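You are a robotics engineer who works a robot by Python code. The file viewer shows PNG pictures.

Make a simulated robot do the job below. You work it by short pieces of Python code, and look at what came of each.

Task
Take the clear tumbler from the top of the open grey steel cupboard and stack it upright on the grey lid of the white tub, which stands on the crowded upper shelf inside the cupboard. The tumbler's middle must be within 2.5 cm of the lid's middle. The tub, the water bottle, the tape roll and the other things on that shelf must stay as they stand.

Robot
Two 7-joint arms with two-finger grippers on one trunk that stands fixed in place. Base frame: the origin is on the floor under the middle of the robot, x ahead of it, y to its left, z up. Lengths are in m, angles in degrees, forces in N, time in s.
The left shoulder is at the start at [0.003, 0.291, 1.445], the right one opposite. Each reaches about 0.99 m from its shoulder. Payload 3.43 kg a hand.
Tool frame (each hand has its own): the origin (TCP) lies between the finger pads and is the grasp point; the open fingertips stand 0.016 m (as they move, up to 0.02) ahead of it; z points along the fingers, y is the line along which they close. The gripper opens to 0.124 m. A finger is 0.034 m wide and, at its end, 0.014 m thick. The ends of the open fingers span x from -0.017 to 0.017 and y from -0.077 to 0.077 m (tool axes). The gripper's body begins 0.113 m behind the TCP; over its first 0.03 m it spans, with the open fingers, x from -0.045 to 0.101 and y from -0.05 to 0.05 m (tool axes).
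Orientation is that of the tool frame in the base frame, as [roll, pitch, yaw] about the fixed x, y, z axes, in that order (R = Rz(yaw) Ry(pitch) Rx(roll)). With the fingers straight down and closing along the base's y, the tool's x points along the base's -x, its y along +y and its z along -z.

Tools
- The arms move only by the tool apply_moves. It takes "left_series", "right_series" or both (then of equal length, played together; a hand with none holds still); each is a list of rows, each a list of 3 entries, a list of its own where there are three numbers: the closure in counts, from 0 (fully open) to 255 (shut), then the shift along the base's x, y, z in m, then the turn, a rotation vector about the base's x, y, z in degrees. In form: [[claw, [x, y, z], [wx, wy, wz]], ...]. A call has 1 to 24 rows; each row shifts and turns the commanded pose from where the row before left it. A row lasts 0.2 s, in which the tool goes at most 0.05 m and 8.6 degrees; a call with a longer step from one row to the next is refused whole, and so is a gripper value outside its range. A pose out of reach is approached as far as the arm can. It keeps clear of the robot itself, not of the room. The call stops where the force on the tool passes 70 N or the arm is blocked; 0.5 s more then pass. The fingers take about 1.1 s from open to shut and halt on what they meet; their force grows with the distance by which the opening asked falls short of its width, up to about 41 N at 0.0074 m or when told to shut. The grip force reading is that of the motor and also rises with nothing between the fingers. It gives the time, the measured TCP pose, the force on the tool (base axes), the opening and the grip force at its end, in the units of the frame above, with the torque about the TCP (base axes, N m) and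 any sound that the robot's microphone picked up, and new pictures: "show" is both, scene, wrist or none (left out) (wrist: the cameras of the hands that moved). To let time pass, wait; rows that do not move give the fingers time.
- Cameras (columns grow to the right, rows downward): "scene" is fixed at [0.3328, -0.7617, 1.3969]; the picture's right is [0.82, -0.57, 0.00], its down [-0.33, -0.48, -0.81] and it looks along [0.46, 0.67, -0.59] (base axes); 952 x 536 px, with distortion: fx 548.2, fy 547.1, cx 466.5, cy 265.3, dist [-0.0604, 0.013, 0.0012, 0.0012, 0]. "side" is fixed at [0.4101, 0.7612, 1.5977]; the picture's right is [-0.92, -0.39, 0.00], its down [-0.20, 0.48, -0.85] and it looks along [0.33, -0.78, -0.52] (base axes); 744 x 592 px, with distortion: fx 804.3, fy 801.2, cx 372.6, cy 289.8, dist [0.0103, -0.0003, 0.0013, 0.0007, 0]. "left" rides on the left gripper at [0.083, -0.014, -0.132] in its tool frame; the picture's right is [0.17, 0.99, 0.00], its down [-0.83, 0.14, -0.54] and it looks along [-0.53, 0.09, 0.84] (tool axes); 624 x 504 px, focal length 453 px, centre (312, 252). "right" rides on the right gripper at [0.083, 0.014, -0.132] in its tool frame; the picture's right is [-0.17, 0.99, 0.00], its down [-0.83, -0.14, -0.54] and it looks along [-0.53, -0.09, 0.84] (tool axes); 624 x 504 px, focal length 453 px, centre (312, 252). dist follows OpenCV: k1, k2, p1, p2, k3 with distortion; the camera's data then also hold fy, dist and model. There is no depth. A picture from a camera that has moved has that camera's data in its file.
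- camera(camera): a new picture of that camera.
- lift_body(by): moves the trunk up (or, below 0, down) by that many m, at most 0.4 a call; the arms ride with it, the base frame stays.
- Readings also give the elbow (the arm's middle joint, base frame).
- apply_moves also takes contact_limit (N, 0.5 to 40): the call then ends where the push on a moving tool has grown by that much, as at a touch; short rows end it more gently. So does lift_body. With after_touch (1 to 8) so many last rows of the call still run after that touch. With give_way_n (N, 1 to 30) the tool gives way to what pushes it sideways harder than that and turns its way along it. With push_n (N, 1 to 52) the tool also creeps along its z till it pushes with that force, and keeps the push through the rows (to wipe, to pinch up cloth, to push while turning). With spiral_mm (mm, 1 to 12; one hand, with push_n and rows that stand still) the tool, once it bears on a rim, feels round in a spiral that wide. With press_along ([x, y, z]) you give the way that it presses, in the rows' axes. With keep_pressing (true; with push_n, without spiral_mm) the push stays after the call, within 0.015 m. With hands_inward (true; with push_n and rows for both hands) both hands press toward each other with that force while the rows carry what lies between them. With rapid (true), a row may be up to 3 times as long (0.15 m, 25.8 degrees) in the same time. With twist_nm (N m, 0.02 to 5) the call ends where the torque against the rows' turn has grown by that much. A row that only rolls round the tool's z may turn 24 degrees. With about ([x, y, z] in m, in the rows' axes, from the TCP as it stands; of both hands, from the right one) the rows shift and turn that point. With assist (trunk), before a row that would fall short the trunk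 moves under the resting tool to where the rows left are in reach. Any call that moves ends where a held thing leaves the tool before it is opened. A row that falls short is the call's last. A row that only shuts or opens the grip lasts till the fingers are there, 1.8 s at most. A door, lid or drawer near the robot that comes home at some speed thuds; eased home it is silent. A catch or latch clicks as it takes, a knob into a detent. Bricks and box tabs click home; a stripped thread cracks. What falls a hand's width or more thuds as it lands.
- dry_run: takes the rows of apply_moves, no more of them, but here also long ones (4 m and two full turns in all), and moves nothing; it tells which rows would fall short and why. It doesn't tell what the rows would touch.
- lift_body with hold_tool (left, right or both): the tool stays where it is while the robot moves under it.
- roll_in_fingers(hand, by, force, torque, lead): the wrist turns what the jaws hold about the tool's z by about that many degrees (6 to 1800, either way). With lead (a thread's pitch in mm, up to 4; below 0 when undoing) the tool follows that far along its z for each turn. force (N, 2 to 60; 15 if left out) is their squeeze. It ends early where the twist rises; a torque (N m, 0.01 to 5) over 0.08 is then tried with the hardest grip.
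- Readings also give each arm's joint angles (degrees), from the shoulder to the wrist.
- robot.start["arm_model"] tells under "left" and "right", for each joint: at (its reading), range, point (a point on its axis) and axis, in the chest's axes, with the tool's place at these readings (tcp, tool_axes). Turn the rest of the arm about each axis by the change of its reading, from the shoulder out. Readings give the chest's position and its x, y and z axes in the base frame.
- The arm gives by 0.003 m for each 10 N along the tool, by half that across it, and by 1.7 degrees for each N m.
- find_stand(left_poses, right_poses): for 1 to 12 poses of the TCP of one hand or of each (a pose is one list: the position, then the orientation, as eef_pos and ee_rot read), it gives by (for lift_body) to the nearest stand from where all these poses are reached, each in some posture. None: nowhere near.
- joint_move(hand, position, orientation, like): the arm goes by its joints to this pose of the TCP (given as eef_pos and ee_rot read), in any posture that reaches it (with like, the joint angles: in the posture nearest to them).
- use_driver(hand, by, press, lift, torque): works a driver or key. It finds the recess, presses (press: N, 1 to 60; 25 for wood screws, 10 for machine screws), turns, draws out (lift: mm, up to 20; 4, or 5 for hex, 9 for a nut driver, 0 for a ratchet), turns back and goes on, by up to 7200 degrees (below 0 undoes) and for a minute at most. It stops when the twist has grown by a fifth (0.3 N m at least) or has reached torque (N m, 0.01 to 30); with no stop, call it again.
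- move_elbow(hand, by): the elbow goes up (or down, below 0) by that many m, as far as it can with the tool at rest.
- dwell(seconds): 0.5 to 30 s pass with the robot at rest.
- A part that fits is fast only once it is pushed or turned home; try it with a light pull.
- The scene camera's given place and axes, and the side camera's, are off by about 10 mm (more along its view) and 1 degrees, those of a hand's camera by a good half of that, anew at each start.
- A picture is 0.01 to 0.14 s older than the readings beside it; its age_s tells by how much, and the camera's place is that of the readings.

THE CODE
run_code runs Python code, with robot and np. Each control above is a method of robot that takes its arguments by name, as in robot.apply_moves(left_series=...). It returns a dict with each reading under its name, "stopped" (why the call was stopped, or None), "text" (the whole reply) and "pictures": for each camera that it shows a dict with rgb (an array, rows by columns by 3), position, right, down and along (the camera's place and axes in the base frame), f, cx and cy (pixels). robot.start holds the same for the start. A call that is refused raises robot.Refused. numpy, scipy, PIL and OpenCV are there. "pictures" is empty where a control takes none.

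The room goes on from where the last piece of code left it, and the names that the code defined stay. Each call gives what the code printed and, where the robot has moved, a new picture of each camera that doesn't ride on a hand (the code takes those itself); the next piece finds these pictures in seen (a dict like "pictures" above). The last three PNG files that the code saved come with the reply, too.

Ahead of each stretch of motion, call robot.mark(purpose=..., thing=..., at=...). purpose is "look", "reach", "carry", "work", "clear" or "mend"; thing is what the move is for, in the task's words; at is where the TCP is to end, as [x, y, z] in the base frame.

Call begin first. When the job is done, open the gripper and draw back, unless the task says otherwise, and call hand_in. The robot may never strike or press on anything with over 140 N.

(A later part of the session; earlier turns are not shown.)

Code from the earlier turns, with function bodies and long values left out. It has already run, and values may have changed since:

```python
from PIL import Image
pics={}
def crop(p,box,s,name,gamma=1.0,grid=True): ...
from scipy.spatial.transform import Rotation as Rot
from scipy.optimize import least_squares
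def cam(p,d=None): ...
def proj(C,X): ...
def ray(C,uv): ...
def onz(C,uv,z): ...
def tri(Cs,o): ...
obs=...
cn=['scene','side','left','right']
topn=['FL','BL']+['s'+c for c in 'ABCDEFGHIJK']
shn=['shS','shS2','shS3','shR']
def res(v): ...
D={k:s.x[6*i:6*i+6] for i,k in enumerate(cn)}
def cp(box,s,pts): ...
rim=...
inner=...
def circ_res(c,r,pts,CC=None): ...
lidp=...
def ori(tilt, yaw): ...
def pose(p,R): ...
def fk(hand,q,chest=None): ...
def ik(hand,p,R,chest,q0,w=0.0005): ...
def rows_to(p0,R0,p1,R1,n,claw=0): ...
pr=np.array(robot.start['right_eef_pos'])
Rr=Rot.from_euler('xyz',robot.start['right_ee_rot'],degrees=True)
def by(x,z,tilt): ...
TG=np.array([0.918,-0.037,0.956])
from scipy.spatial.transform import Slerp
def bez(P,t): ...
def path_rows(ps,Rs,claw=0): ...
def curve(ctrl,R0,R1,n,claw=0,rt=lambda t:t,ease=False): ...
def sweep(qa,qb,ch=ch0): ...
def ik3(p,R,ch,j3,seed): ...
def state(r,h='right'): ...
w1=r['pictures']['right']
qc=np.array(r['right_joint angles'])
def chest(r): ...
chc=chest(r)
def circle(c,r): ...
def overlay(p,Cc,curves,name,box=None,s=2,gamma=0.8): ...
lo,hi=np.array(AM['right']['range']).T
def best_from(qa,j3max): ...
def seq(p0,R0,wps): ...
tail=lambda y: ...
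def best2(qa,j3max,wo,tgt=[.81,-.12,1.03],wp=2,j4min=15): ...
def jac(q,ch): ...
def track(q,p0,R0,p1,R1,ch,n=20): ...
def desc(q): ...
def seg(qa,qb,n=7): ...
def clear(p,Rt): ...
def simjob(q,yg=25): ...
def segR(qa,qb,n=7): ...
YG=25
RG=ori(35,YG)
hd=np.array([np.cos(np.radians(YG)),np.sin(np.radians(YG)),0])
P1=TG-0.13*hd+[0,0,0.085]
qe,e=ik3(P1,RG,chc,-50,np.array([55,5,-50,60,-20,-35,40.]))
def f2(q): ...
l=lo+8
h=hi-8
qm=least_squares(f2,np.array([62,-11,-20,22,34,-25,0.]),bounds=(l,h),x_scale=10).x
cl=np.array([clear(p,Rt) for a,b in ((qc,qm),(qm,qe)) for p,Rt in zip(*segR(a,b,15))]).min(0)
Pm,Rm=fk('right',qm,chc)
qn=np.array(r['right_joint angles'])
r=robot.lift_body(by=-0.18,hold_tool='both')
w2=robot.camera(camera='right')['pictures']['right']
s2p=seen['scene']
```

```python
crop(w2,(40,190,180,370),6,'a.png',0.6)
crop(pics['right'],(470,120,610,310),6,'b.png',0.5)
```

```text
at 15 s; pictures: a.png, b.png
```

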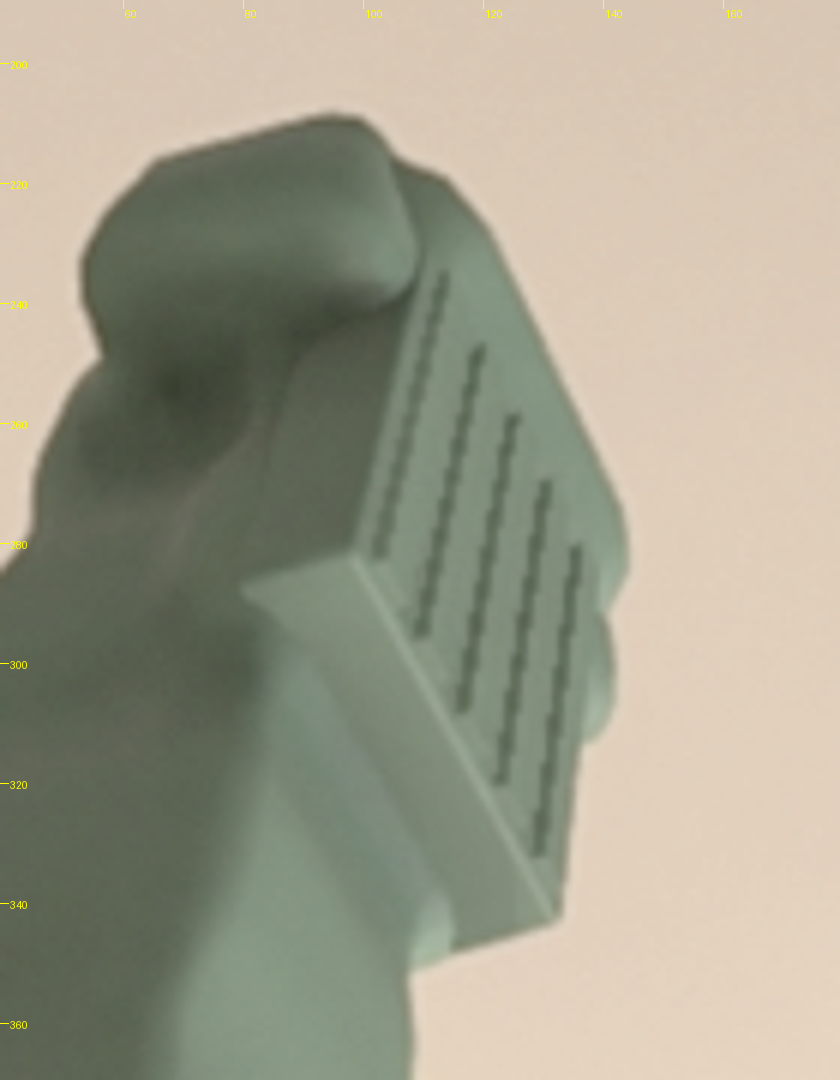

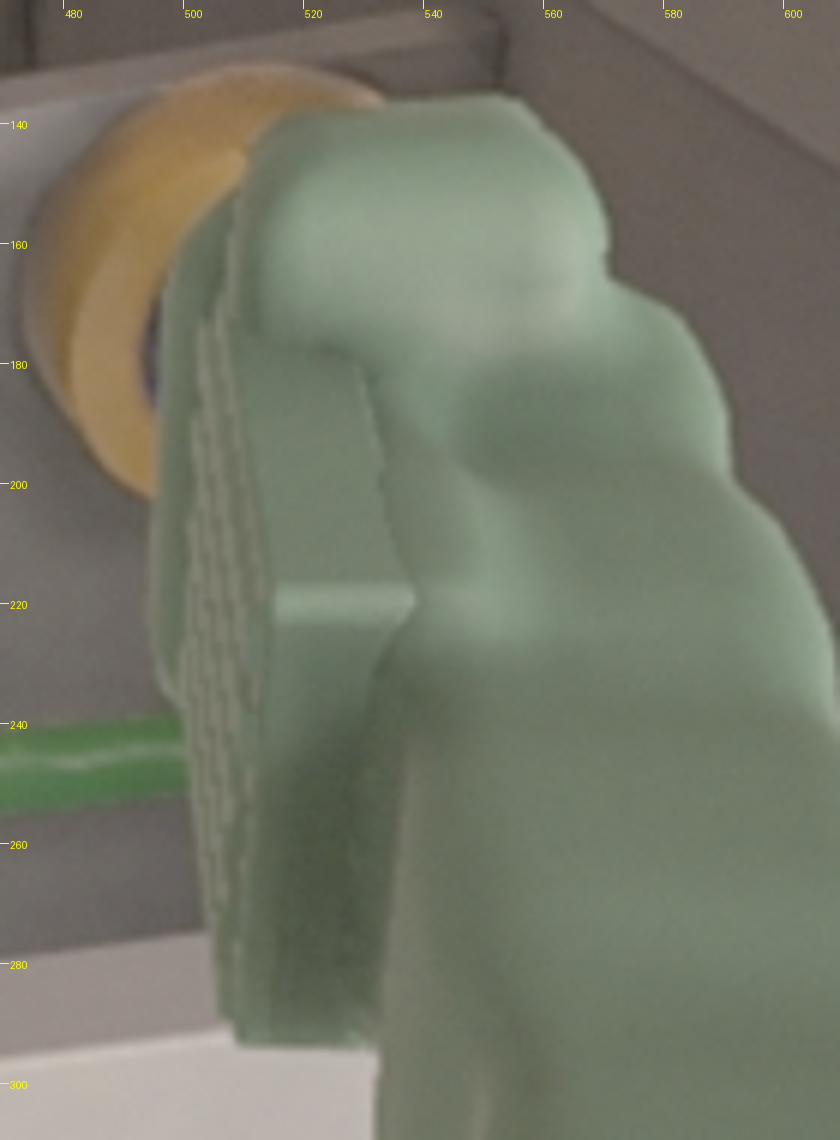

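```python
views={'scene':(pics['scene'],'scene'),'side':(pics['side'],'side'),'left':(pics['left'],'left'),'right':(pics['right'],'right'),'w1':(w1,'right'),'w2':(w2,'right')}
obs['sC'].update(w1=(280.2,118.4),w2=(96,76.7));obs['sB'].update(w1=(408.7,114.8))
obs['BL'].update(w1=(355.5,170.3));obs['FL'].update(scene=(443,205.5))
obs['seam']=dict(scene=(609.7,156.3),w1=(340.8,171.2),w2=(240.3,151))
obs['screw']=dict(scene=(480.2,184.4),w2=(426.4,32.2))
rim['w2']=cp((200,20),5,[(260,785),(300,745),(400,708),(520,686),(640,672),(725,667),(815,672),(875,685),(888,700),(850,740),(760,778),(640,806),(490,823),(345,822),(285,808)])
rim['w1']=cp((400,40),6,[(206,1042),(260,1052),(377,1041),(435,1032),(475,1028),(300,1012),(420,990),(560,967)])
rim['scene']=cp((430,120),9,[(868,203),(886,210),(941,237),(945,315),(900,333)])
inner['w2']=cp((0,0),2,[(512,80),(540,48),(600,33),(650,38),(670,60),(650,92),(620,108),(570,114),(530,104)])
inner['scene']=cp((430,120),9,[(640,635),(680,593),(760,578),(840,597),(872,635),(835,675)])
padobs=[((98.8,281.8),(1,-1)),((133,342.3),(-1,-1)),((514.7,219.5),(1,1)),((508.3,293.3),(-1,1))]
def cres(Cs,c,r,pts):
    out=[]
    for k,l in pts.items():
        H=np.array(l);tt=np.linspace(0,2*np.pi,361)
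        P=proj(Cs[k],np.c_[c[0]+r*np.cos(tt),c[1]+r*np.sin(tt),np.full_like(tt,c[2])])
        M=(P[1:]+P[:-1])/2;i=np.linalg.norm(M[None]-H[:,None],axis=2).argmin(1)
        t=P[i+1]-P[i];t/=np.linalg.norm(t,axis=1)[:,None];d=H-M[i]
        out+=list(t[:,0]*d[:,1]-t[:,1]*d[:,0])
    return np.array(out)
def ba(views,obs,circs,init):
    names=list(obs);vk=list(views)
    Ci={k:cam(views[k][0],D[views[k][1]]) for k in vk}
    X0=np.array([tri(Ci,obs[n]) for n in names]);nx=X0.size
    def unpack(v):
        Dd={k:v[6*i:6*i+6] for i,k in enumerate(cn)}
        return Dd,{k:cam(views[k][0],Dd[views[k][1]]) for k in vk},v[24:24+nx].reshape(-1,3),v[24+nx:-3].reshape(-1,4),v[-3:]
    def res(v):
        Dd,Cs,X,cc,pd=unpack(v);r=[]
        for k in vk:
            ii=[i for i,n in enumerate(names) if k in obs[n]]
            if ii: r+=list(((proj(Cs[k],X[ii])-np.array([obs[names[i]][k] for i in ii]))/0.7).ravel())
        for i,k in enumerate(cn):
            s=1 if i<2 else 0.55
            r+=list(v[6*i:6*i+3]/(s*np.array([.006,.006,.01])))+list(v[6*i+3:6*i+6]/(s*np.radians(.6)))
        for g in (topn+['seam'],shn,['c1','c2','c3','c4']):
            z=np.array([X[names.index(n),2] for n in g]);r+=list((z-z.mean())/0.0007)
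        for c,pts in zip(cc,circs): r+=list(cres(Cs,c[:3],c[3],pts)/1.0)
        W=np.array([[sx*pd[0],sy*pd[1],pd[2]] for _,(sx,sy) in padobs])@Rr.as_matrix().T+pr
        r+=list(((proj(Cs['right'],W)-np.array([a for a,_ in padobs]))/1.5).ravel())+[(pd[1]-0.061)/0.002]
        return np.array(r)
    s=least_squares(res,np.r_[np.concatenate([D[k] for k in cn]),X0.ravel(),np.ravel(init),0.013,0.06,-0.017],loss='soft_l1',x_scale=0.003,max_nfev=40)
    return unpack(s.x)+(names,s)
D2,C2,X2,cc,pd,names2,s=ba(views,obs,[rim,inner,lidp],[[.918,-.037,.994,.039],[.918,-.037,.909,.0245],[.884,-.418,.59,.0586]])
for k in cn: print(k,np.round(D2[k][:3]*1000,1),np.round(np.degrees(D2[k][3:]),2))
print(cc.round(4),pd.round(4),s.cost,np.sort(np.abs(s.fun))[-8:].round(1))
for n in ('FL','BL','sC','shS','shR','lid','doorT'): print(n,X2[names2.index(n)].round(4))
```

```text
scene [-0.1  1.1 -5.9] [-0.29  0.97 -0.06]
side [-5.9 -1.4 -5.4] [ 0.6   0.22 -0.35]
left [-1.5  1.8  2.8] [ 0.23 -0.06 -0.04]
right [ 0.9 -1.8 11.6] [ 0.92  0.64 -0.48]
[[ 0.9258 -0.0392  0.9896  0.0393]
 [ 0.9247 -0.0391  0.9051  0.0248]
 [ 0.8889 -0.4214  0.5837  0.0591]] [ 0.012   0.0562 -0.0197] 44.581822759773694 [ 1.4  1.5  1.6  1.9  2.1  2.4  2.8 13.3]
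FL [ 0.7883 -0.0009  0.8979]
BL [ 1.2037 -0.0025  0.8974]
sC [ 0.9965 -0.1611  0.898 ]
shS [ 1.084  -0.3187  0.4831]
shR [ 0.8143 -0.7709  0.4832]
lid [ 0.8891 -0.422   0.5816]
doorT [0.4259 0.0559 0.8711]
at 15 s; pictures: none, as the robot has not moved
```

```python
for n,x in zip(names2,X2):
    e={k:np.round(proj(C2[k],x)[0]-uv,1).tolist() for k,uv in obs[n].items()}
    if max(np.abs(v).max() for v in e.values())>1: print(n,e)
for nm,c,pts in zip(('rim','inner','lid'),cc,[rim,inner,lidp]):
    for k in pts: print(nm,k,cres(C2,c[:3],c[3],{k:pts[k]}).round(1))
```

```text
screw {'scene': [-0.0, -9.3], 'w2': [-0.1, -0.2]}
rim side [-0.7 -0.4  0.1  0.7  0.3 -0.   0.4  0.7  0.4  0.2  0.1 -0. ]
rim left [-0.2 -0.3 -0.6 -0.7 -0.   0.7 -0.   0.3  0.3  0.1  0.1]
rim scene [-0.1 -0.4 -0.5  0.3  0.1]
rim w2 [-0.2  1.1  1.2  0.2 -0.3 -0.4 -0.9 -0.4  0.1  0.5  1.2  1.   0.3 -0.5 -1.2]
rim w1 [ 0.1 -0.5 -0.2 -0.3  0.   0.8  0.2 -0.1]
inner side [ 0.1 -0.4 -0.4 -0.4  0.3  0.1  0.1  0.1]
inner left [-0.2  0.5  0.3  0.2  0.4 -0.4 -0.7 -0.7]
inner w2 [ 0.7  0.1 -1.  -0.1 -0.2 -0.1  0.8  0.2 -0.3]
inner scene [-0.1  0.1  0.6  0.5  0.  -0.5]
lid side [ 0.5 -0.1 -0.3 -0.6 -0.7 -0.4  0.1 -0.1 -0.3 -0.7]
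lid right [ 0.2  0.2  0.8  0.8  0.6 -0.3  0.   0.4  1.   1.1  0.2 -0.5]
lid scene [-0.1 -1.  -0.4 -0.3 -0.1 -0.  -0.6 -0.5  0.4  0.3]
at 15 s; pictures: none, as the robot has not moved
```

```python
obs.pop('screw')
D2,C2,X2,cc,pd,names2,s=ba(views,obs,[rim,inner,lidp],cc)
for k in cn: print(k,np.round(D2[k][:3]*1000,1),np.round(np.degrees(D2[k][3:]),2))
print(cc.round(4),pd.round(4),s.cost,np.sort(np.abs(s.fun))[-5:].round(1))
for n in ('FL','BL','sC','shS','shR','lid','doorT'): print(n,X2[names2.index(n)].round(4))
cov=np.linalg.inv(s.jac.T@s.jac);print('sd',np.sqrt(np.diag(cov))[-15:].round(4))
pc,Rc=state(r);chc=chest(r);qc=np.array(r['right_joint angles'])
TG=np.array([cc[0,0]-0.001,cc[0,1],0.954])
print(TG,robot.dry_run(right_series=seq(pc,Rc,[(TG,RG,5),(TG+[0,0,.04],RG,1),([.70,-.33,1.0],ori(35,3),7),([.69,-.41,.83],ori(35,-3),5)]))['text'])
print(robot.dry_run(right_series=seq(pc,Rc,[(TG,RG,3),(TG+[0,0,.04],RG,1),([.70,-.33,1.0],ori(35,3),7),([.70,-.41,.69],ori(35,-3),7),([.889,-.42,.67],ori(35,-3),4),([.889,-.42,.64],ori(35,-3),1)]))['text'])
```

```text
scene [-0.5  1.  -6.1] [-0.26  0.95 -0.05]
side [-5.8 -1.5 -5.6] [ 0.6   0.22 -0.36]
left [-1.6  1.7  2.6] [ 0.22 -0.06 -0.03]
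right [ 1.  -1.8 11.7] [ 0.91  0.67 -0.49]
[[ 0.9258 -0.0394  0.9896  0.0393]
 [ 0.9247 -0.0392  0.9052  0.0247]
 [ 0.8889 -0.4218  0.5835  0.0591]] [ 0.012   0.0562 -0.0198] 32.0720051647682 [1.6 2.  2.1 2.4 2.8]
FL [ 0.7882 -0.0011  0.8979]
BL [ 1.2038 -0.0027  0.8974]
sC [ 0.9965 -0.1612  0.8979]
shS [ 1.0841 -0.3192  0.4828]
shR [ 0.8142 -0.7714  0.4829]
lid [ 0.8892 -0.4223  0.5813]
doorT [0.4258 0.0556 0.8709]
sd [0.0014 0.0008 0.0023 0.0003 0.0016 0.0009 0.0024 0.0003 0.002  0.0019 0.0034 0.0005 0.0004 0.0015 0.0038]
[ 0.92479227 -0.03935691  0.954     ] every row is in reach
right hand would fall short: row 22, 23 (row 22: the arm is stretched; short by 0.021 m and 0.0 degrees; the last pose is in reach with the trunk moved by -0.15 m; with assist the robot looks for a place from which the rows are in reach)
at 15 s; pictures: scene, side
```

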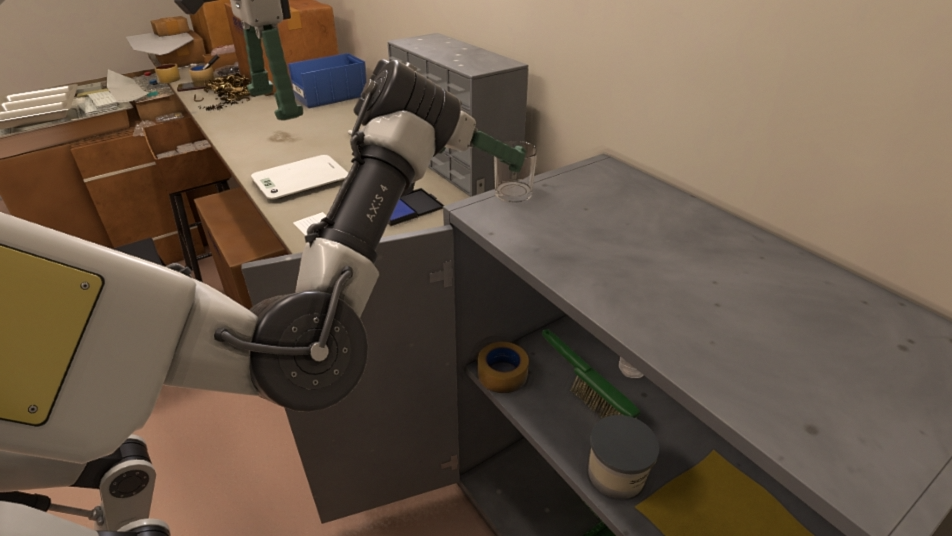

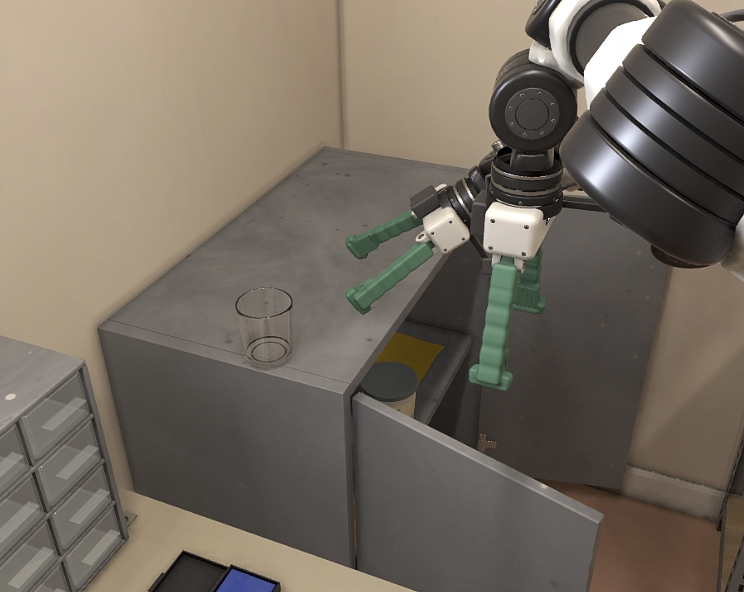

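```python
TG=np.array([0.9248,-0.0393,0.953])
rows=curve([pc,TG],Rc,RG,8,claw=30,ease=True)
robot.mark(purpose='reach',thing='clear tumbler',at=TG.tolist())
r=robot.apply_moves(right_series=rows,show='wrist');print(r['text'])
w3=r['pictures']['right'];Cw3=cam(w3,D2['right'])
overlay(w3,Cw3,[circle(cc[0,:3],cc[0,3])[::3],circle(cc[1,:3],cc[1,3])[::3]],'a.png')
```

```text
time_s: 16.9
left_eef_pos: [0.547, 0.0979, 1.1289]
left_ee_rot: [-180.0, 0.0, -179.9]
left_contact_force: [0.1, 0.1, 0.9]
left_torque: [-0.05, -0.01, 0.0]
left_grip_width: 0.124
left_finger_force: 0.0
left_joint angles: [152.1, 13.3, -102.1, 93.8, -83.8, 30.6, 168.7]
left_elbow: [0.4106, 0.3465, 1.4514]
right_eef_pos: [0.9247, -0.0384, 0.9487]
right_ee_rot: [179.9, 54.6, -155.1]
right_contact_force: [0.6, -0.7, -0.6]
right_torque: [0.03, -0.02, 0.01]
right_grip_width: 0.1088
right_finger_force: 0.0
right_joint angles: [92.7, 3.2, -43.4, 45.3, -28.9, -32.5, 48.5]
right_elbow: [0.4372, -0.2879, 1.1011]
right joints allow a turn about the tool's z of: [130.0, -310.0]
trunk travel left (down, up): [-0.411, 0.18]
chest position: [0.0664, 0.0007, 1.2652]
chest axes: [[0.8645, -0.0003, -0.5027], [0.0001, 1.0, -0.0003], [0.5027, 0.0002, 0.8645]]
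at 17 s; pictures: scene, side, a.png
```

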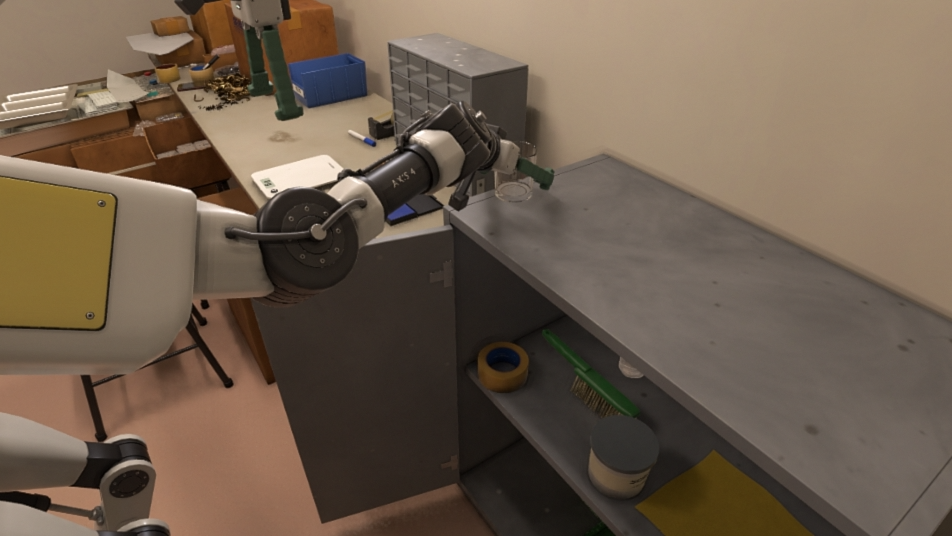

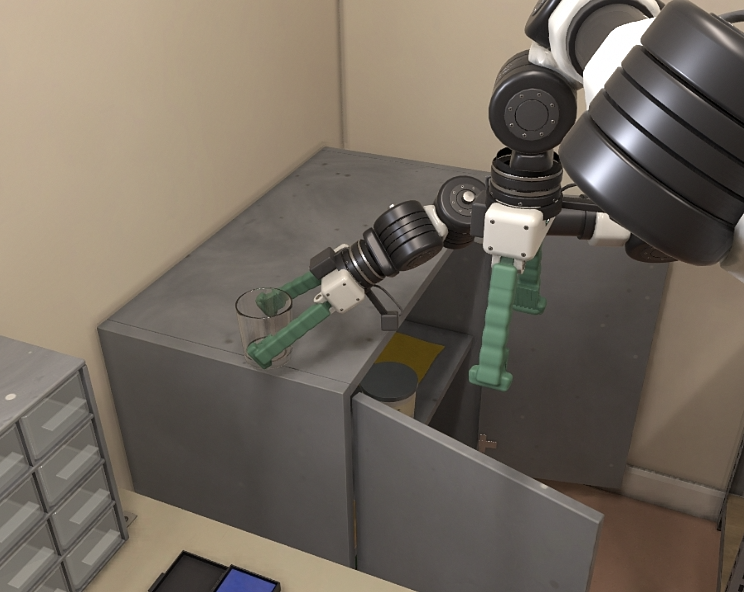

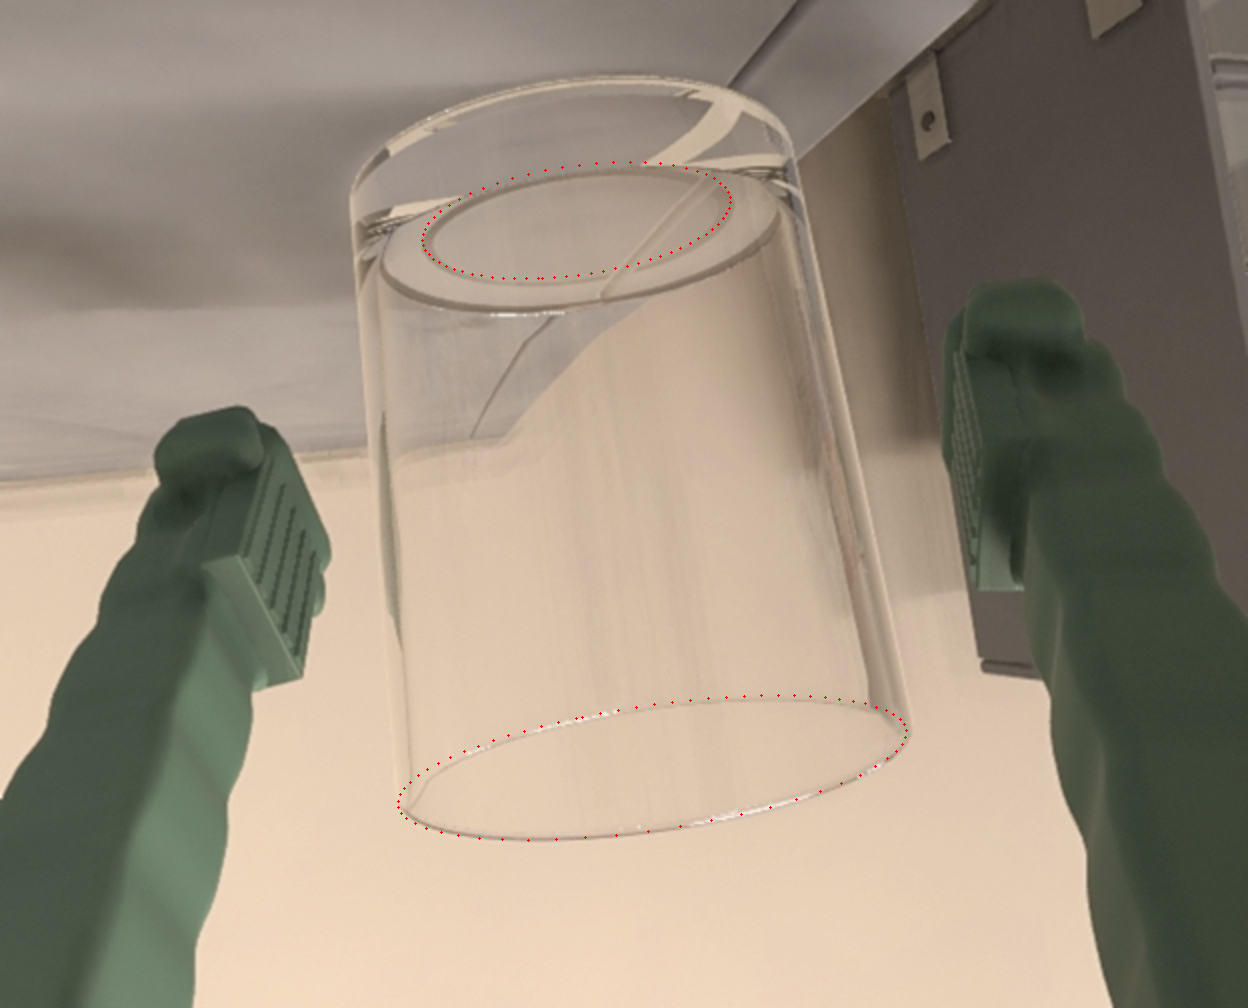

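```python
Z=[0,0,0]
r=robot.apply_moves(right_series=[[106,Z,Z]],show='wrist');print(r['text'])
w4=r['pictures']['right'];Cw4=cam(w4,D2['right'])
overlay(w4,Cw4,[circle(cc[0,:3],cc[0,3])[::3],circle(cc[1,:3],cc[1,3])[::3]],'a.png')
```

```text
time_s: 18.1
left_eef_pos: [0.5468, 0.0976, 1.129]
left_ee_rot: [-180.0, 0.0, -179.9]
left_contact_force: [0.1, 0.0, -0.2]
left_mean force: [-0.12, -0.04, 0.07]
left_torque: [0.0, -0.01, 0.0]
left_grip_width: 0.124
left_finger_force: 0.1
left_joint angles: [152.1, 13.3, -102.1, 93.8, -83.8, 30.6, 168.7]
left_elbow: [0.4106, 0.3465, 1.4514]
right_eef_pos: [0.9235, -0.0382, 0.9504]
right_ee_rot: [179.9, 54.8, -155.0]
right_contact_force: [-0.7, -0.6, 0.0]
right_mean force: [-0.15, 0.28, -0.12]
right_torque: [-0.05, -0.03, 0.01]
right_grip_width: 0.0762
right_finger_force: 16.5
right_joint angles: [92.7, 3.2, -43.5, 45.4, -28.9, -32.6, 48.5]
right_elbow: [0.4372, -0.2879, 1.1011]
right joints allow a turn about the tool's z of: [130.0, -310.0]
trunk travel left (down, up): [-0.411, 0.18]
chest position: [0.0662, 0.0003, 1.2653]
chest axes: [[0.8646, 0.0, -0.5025], [0.0, 1.0, 0.0], [0.5025, 0.0, 0.8646]]
at 18 s; pictures: scene, side, a.png
```

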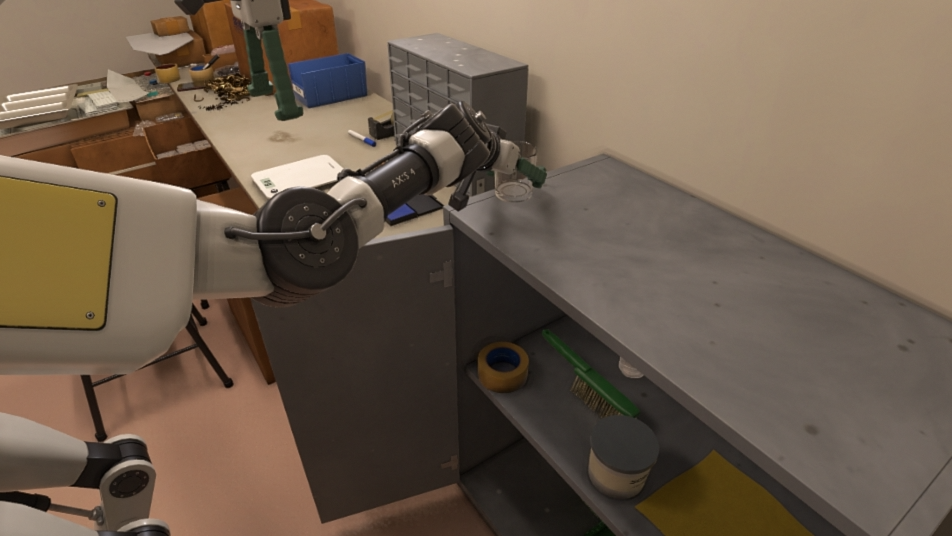

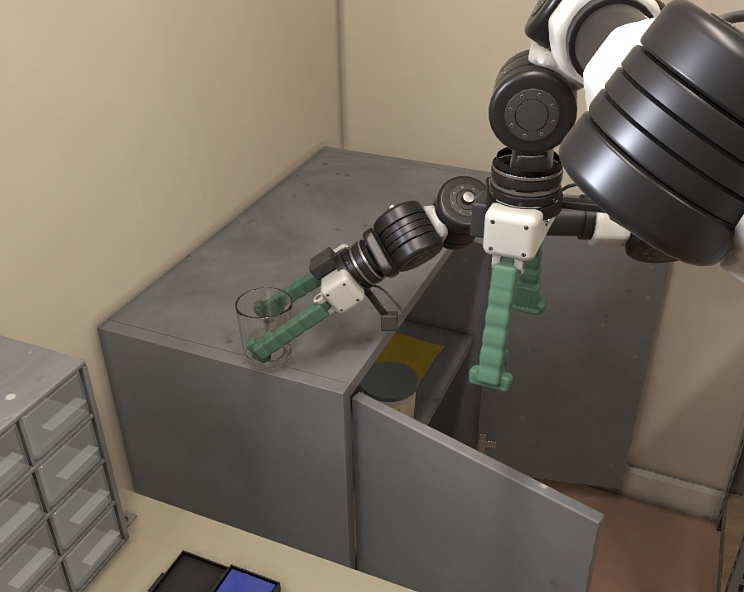

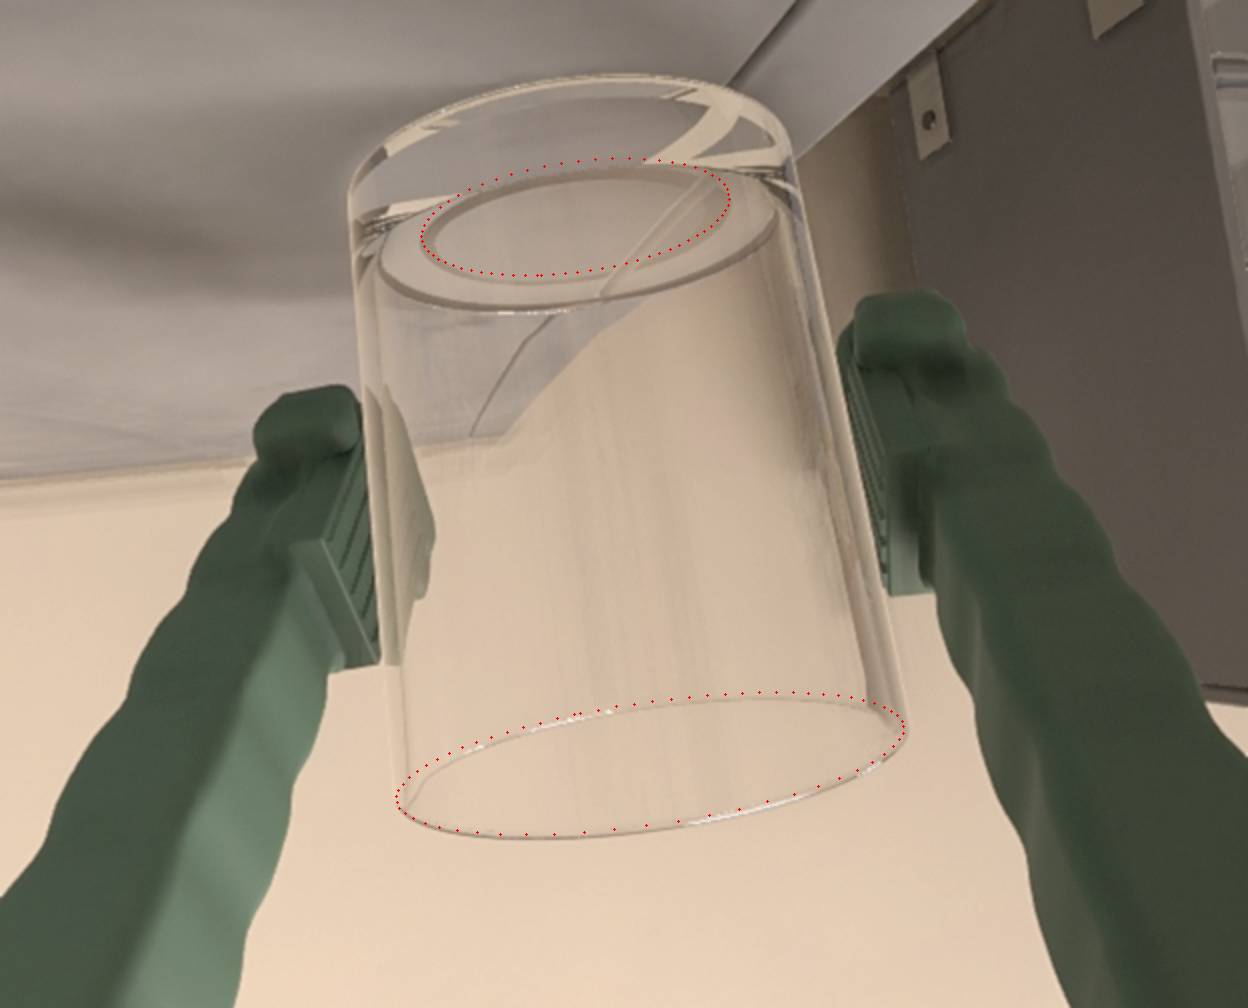

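```python
from scipy.interpolate import CubicSpline
pg,Rg=state(r);chc=chest(r);qc=np.array(r['right_joint angles'])
def spline_path(W,n,ease=0.7):
    W=np.array(W,float);s=np.r_[0,np.cumsum(np.linalg.norm(np.diff(W,axis=0),axis=1))]
    from scipy.interpolate import PchipInterpolator
    cs=PchipInterpolator(s/s[-1],W);t=np.linspace(0,1,n+1);t=(1-ease)*t+ease*(3*t**2-2*t**3)
    return cs(t),t
W=[pg,pg+[-0.002,-0.001,0.018],[0.90,-0.06,0.995],[0.80,-0.19,1.003],[0.718,-0.315,0.985],[0.702,-0.385,0.90],[0.702,-0.413,0.80]]
ps,t=spline_path(W,24)
YP=-2
sl=Slerp([0,1],Rot.concatenate([Rg,ori(35,YP)]));Rs=[sl(float(np.clip((x-0.06)/0.8,0,1))) for x in t]
rows=path_rows(ps,Rs,106)
gap=[np.hypot(max(0.785-(p[0]+0.04),0),max(p[2]-0.052-0.90,0)) for p in ps];print(np.round(gap,3))
print('max step',max(np.linalg.norm(x[1]) for x in rows))
t_=robot.dry_run(right_series=rows)['text'];print(t_)
assert t_.startswith('every') and min(gap[4:])>0.028
robot.mark(purpose='carry',thing='clear tumbler',at=[0.889,-0.422,0.635])
r=robot.apply_moves(right_series=rows,show='wrist');print(r['text'])
w5=r['pictures']['right'];Image.fromarray(w5['rgb']).resize((1248,1008),Image.LANCZOS).save('a.png')
```

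```text
[0.    0.008 0.02  0.034 0.043 0.045 0.047 0.049 0.05  0.051 0.051 0.05  0.046 0.043 0.043 0.041 0.037 0.041 0.043 0.043 0.043 0.043 0.043 0.043 0.043]
max step 0.03589285288140777
every row is in reach
time_s: 20.6
left_eef_pos: [0.5473, 0.0989, 1.1272]
left_ee_rot: [-179.9, -0.1, -179.9]
left_contact_force: [0.8, 1.0, 0.7]
left_torque: [-0.04, -0.04, 0.02]
left_grip_width: 0.124
left_finger_force: 0.0
left_joint angles: [152.2, 13.4, -102.1, 93.7, -83.9, 30.7, 168.7]
left_elbow: [0.4132, 0.3491, 1.4512]
right_eef_pos: [0.8195, -0.1609, 1.0022]
right_ee_rot: [179.7, 54.7, -163.9]
right_contact_force: [0.2, 0.5, 0.0]
right_torque: [-0.01, -0.02, 0.01]
right_grip_width: 0.0718
right_finger_force: 0.1
right_joint angles: [78.9, 20.8, -31.5, 88.6, -48.6, -54.6, 70.7]
right_elbow: [0.3772, -0.4118, 1.0314]
right joints allow a turn about the tool's z of: [160.0, -310.0]
trunk travel left (down, up): [-0.411, 0.18]
chest position: [0.0682, 0.0008, 1.2638]
chest axes: [[0.8638, -0.0005, -0.5039], [0.0001, 1.0, -0.0008], [0.5039, 0.0007, 0.8638]]
stopped in row 11 (right hand): the held thing left the tool; the commanded pose is now the measured one
at 21 s; pictures: scene, side, a.png
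```

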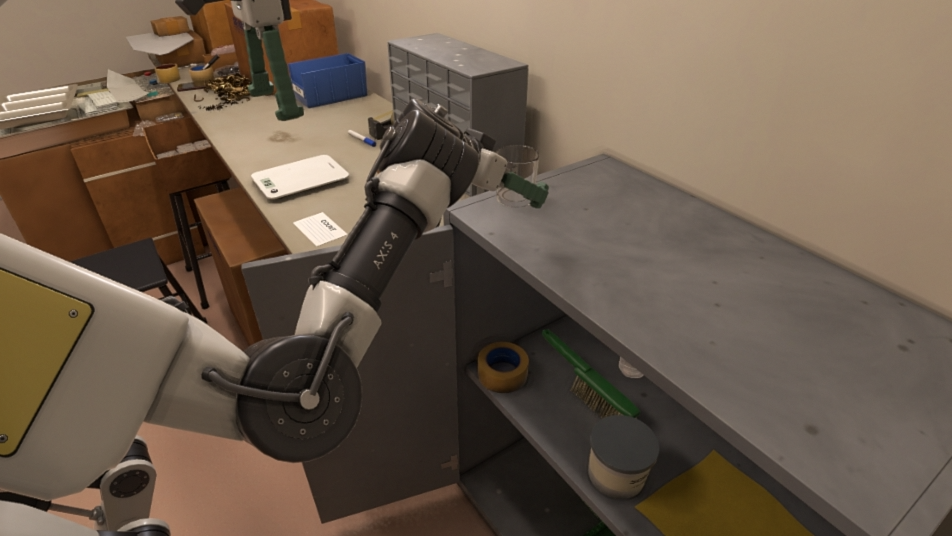

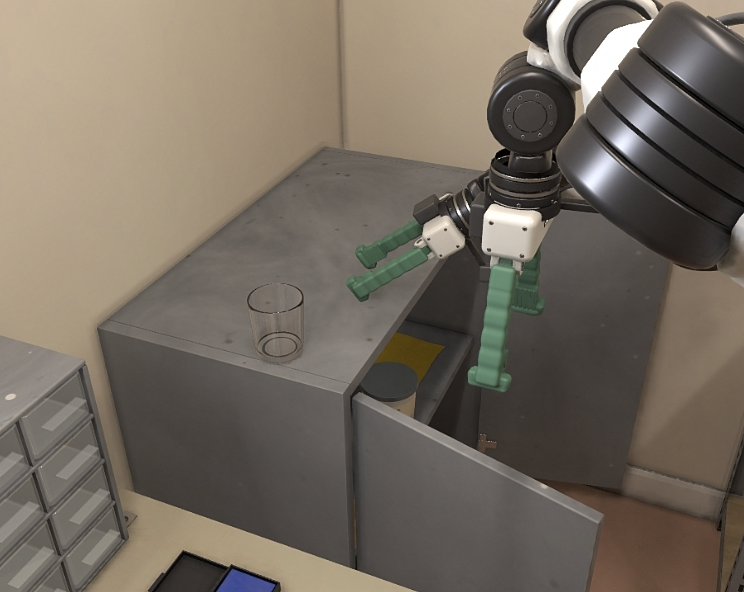

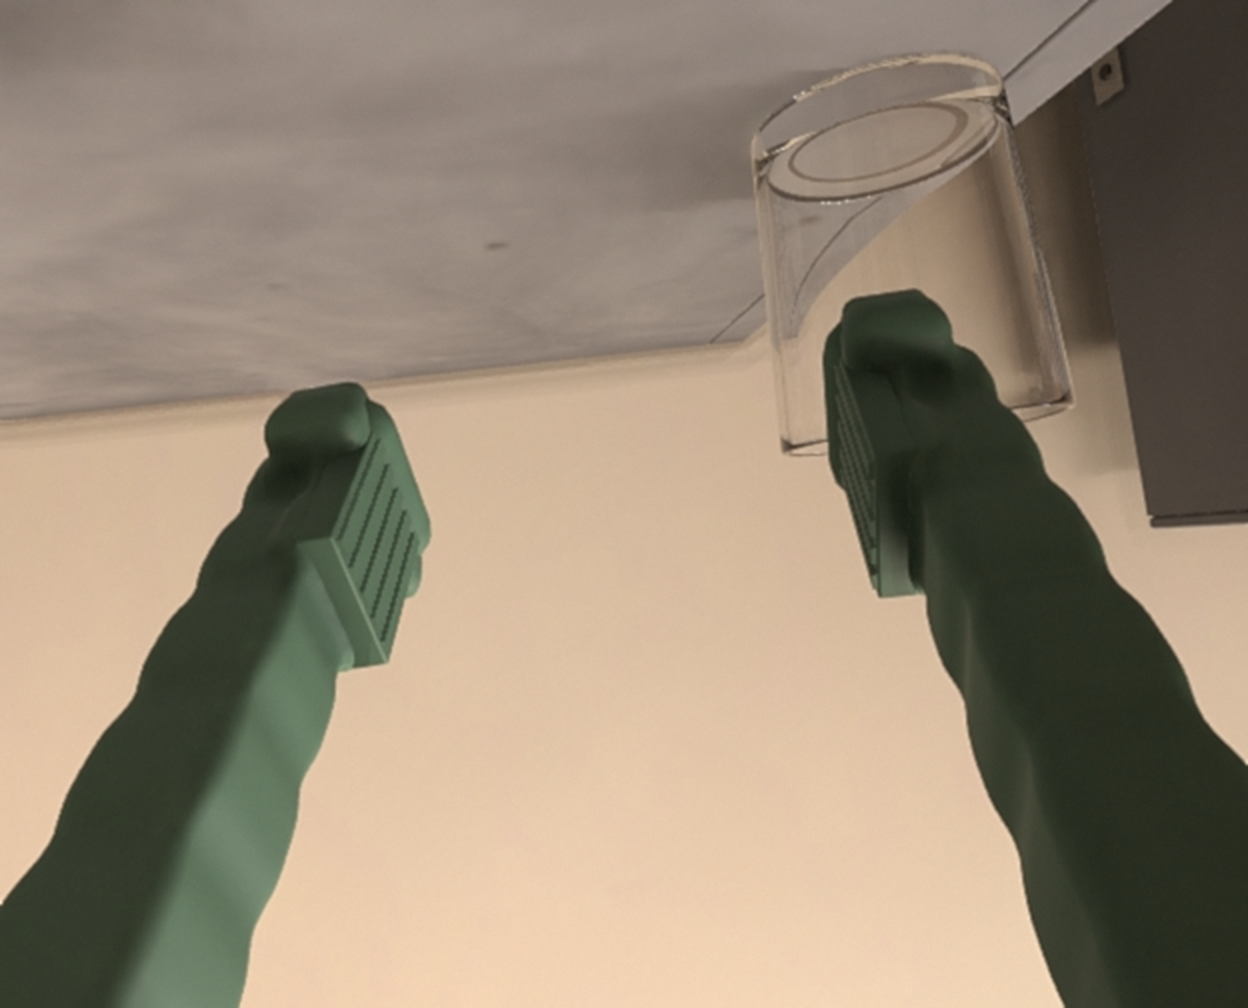

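```python
p5,R5=state(r)
crop(w5,(120,180,240,345),7,'a.png',0.55)
crop(w5,(360,10,560,245),5,'b.png',0.8)
s5=seen['side'];sc5=seen['scene'];crop(s5,(230,265,330,375),9,'c.png',0.8)
```

```text
at 21 s; pictures: a.png, b.png, c.png
```

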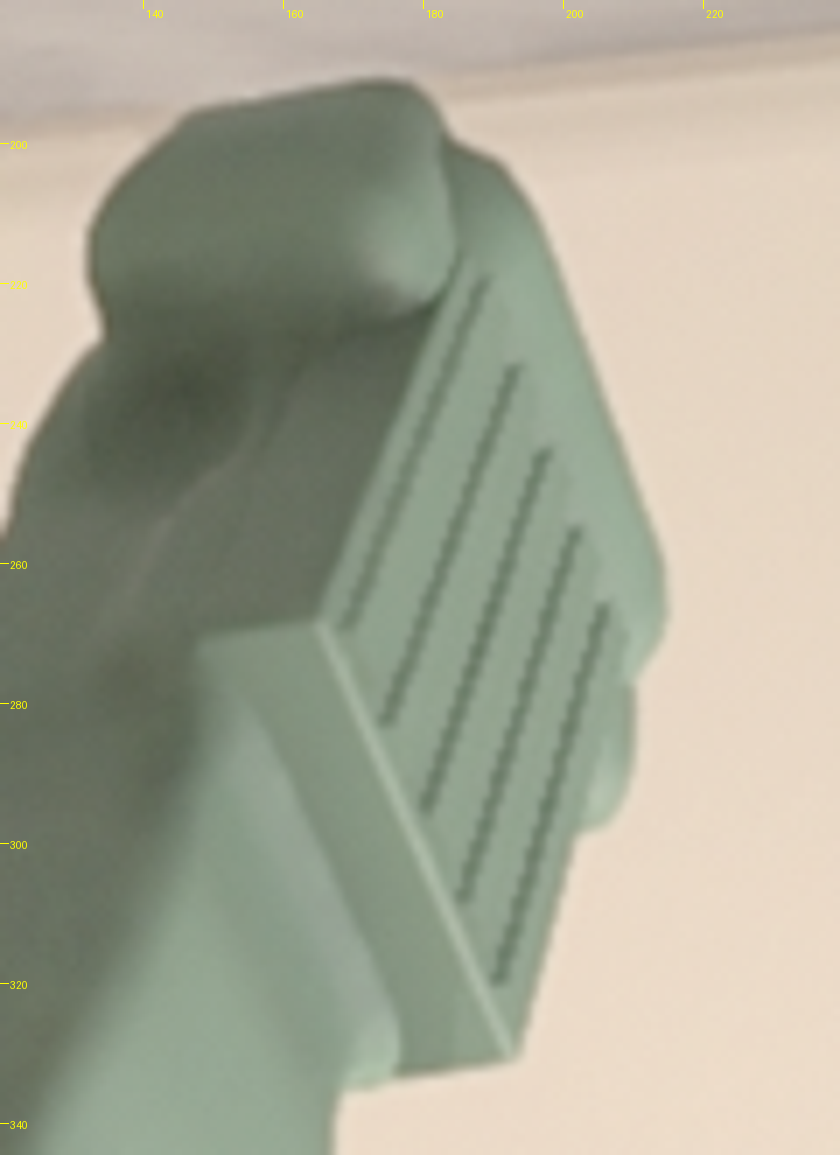

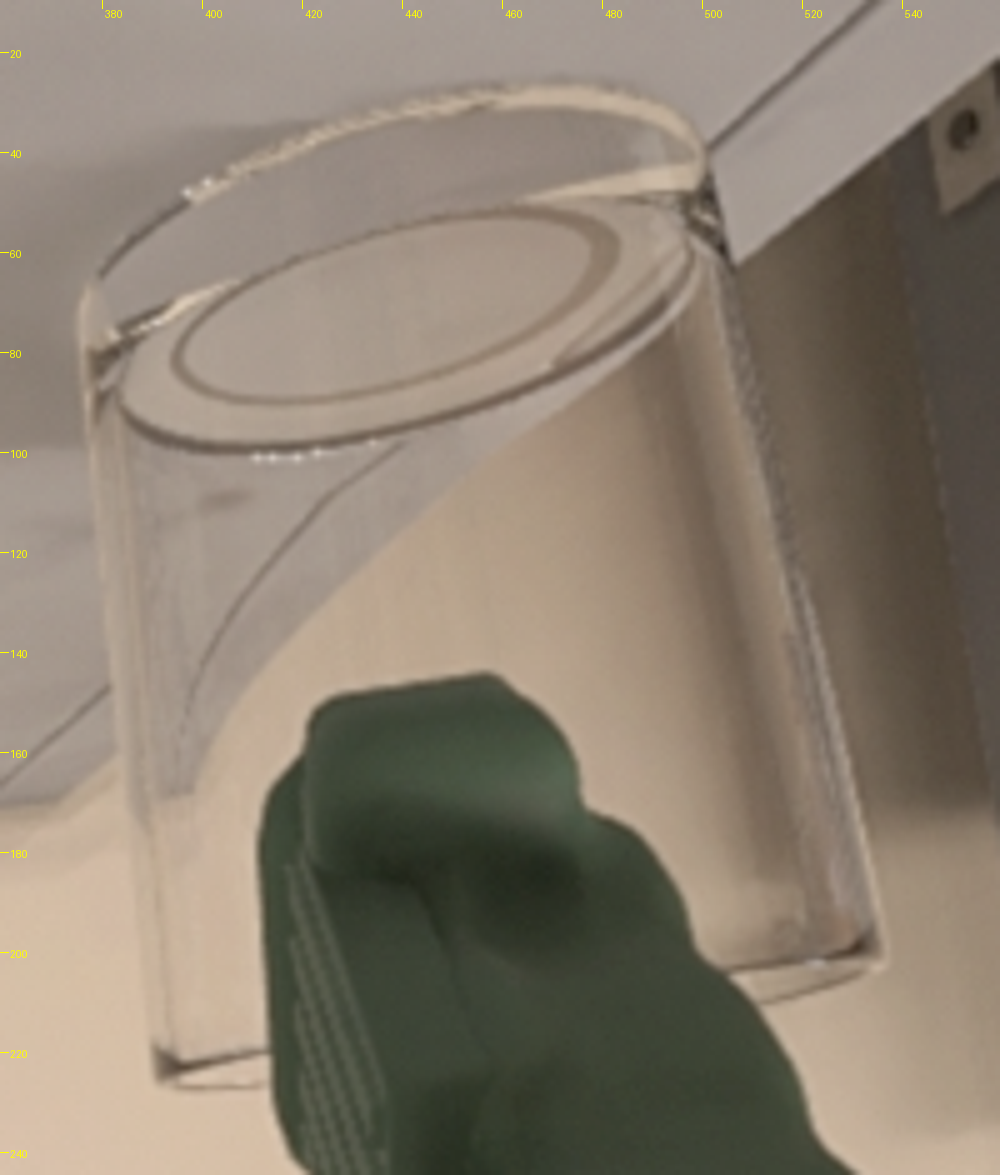

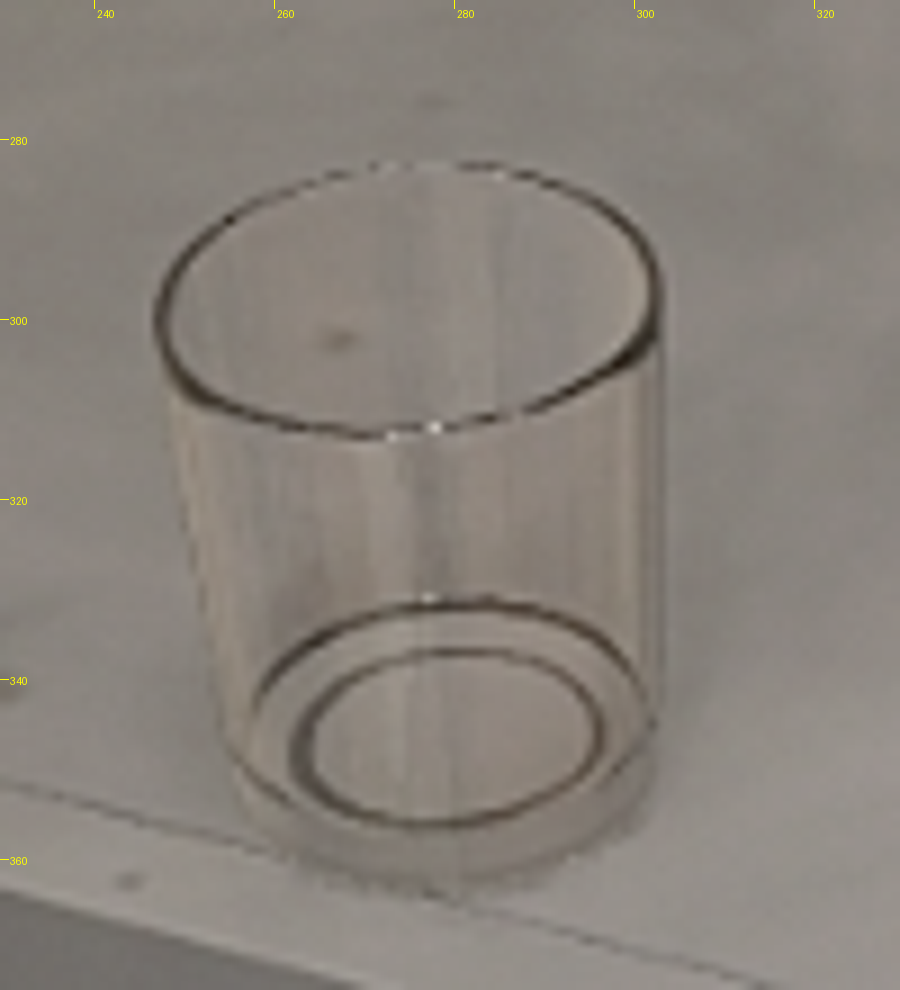

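```python
C2['w5']=cam(w5,D2['right'])
rim5={'side':cp((230,265),9,[(160,320),(185,260),(232,219),(330,178),(440,163),(540,180),(620,222),(655,290),(635,352),(540,405),(434,428),(330,432),(230,412),(180,378)]),
 'w5':cp((360,10),5,[(158,1078),(200,1087),(260,1086),(780,1000),(850,980),(880,962),(816,962)])}
inn5={'side':cp((230,265),9,[(301,750),(340,688),(460,650),(560,675),(600,730),(555,795),(430,825),(335,800)]),
 'w5':cp((360,10),5,[(175,358),(215,305),(400,228),(520,210),(600,240),(555,305),(440,370),(300,401),(210,392)])}
for nm,pts,c0 in (('rim',rim5,cc[0]),('inner',inn5,cc[1])):
    s5_=least_squares(lambda v:cres(C2,v[:3],c0[3],pts),c0[:3]+[-.012,-.015,0],x_scale=0.003,loss='soft_l1');print(nm,s5_.x.round(4),np.abs(s5_.fun).max().round(1))
# pad geometry in the tool frame
def tool_ray(Cc,p,R,uv):
    return R.inv().apply(Cc['c']-p),R.inv().apply(ray(Cc,uv))
def at_x(Cc,p,R,uv,x):
    c,d=tool_ray(Cc,p,R,uv);return c+d*(x-c[0])/d[0]
g=cp((120,180),7,[(345,632),(487,275),(425,815),(548,448),(497,985),(606,603),(320,622),(517,1058)])
for uv,x in zip(g,(.009,.009,0,0,-.009,-.009,.012,-.012)): print(x,at_x(C2['w5'],p5,R5,uv,x).round(4))
g=cp((40,190),6,[(380,558),(445,270),(460,715),(515,413),(538,857),(578,545)])
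for uv,x in zip(g,(.009,.009,0,0,-.009,-.009)): print('open',x,at_x(C2['right'],pr,Rr,uv,x).round(4))
```

```text
rim [ 0.9153 -0.0551  0.99  ] 1.1
inner [ 0.9151 -0.0549  0.9059] 2.3
0.009 [ 0.009  -0.0407 -0.0121]
0.009 [ 0.009  -0.0419  0.019 ]
0 [ 0.     -0.0399 -0.0136]
0 [ 0.     -0.0411  0.0164]
-0.009 [-0.009  -0.0394 -0.0148]
-0.009 [-0.009  -0.0406  0.015 ]
0.012 [ 0.012  -0.0396 -0.0158]
-0.012 [-0.012  -0.0391 -0.0164]
open 0.009 [ 0.009  -0.058  -0.0159]
open 0.009 [ 0.009  -0.0661  0.0132]
open 0 [ 0.     -0.0573 -0.0172]
open 0 [ 0.     -0.0649  0.0113]
open -0.009 [-0.009  -0.0567 -0.0181]
open -0.009 [-0.009  -0.0643  0.0101]
at 21 s; pictures: none, as the robot has not moved
```

```python
crop(w4,(120,180,240,345),6,'a.png',0.55)
crop(w4,(400,135,520,310),6,'b.png',0.5)
crop(w5,(400,135,520,310),6,'c.png',0.45)
print(ps[:12].round(3))
```

```text
[[ 0.924 -0.038  0.95 ]
 [ 0.923 -0.039  0.96 ]
 [ 0.92  -0.04   0.972]
 [ 0.912 -0.048  0.986]
 [ 0.899 -0.061  0.995]
 [ 0.886 -0.076  0.997]
 [ 0.87  -0.095  0.999]
 [ 0.853 -0.117  1.001]
 [ 0.834 -0.142  1.002]
 [ 0.815 -0.168  1.003]
 [ 0.797 -0.195  1.003]
 [ 0.776 -0.223  1.002]]
at 21 s; pictures: a.png, b.png, c.png
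```

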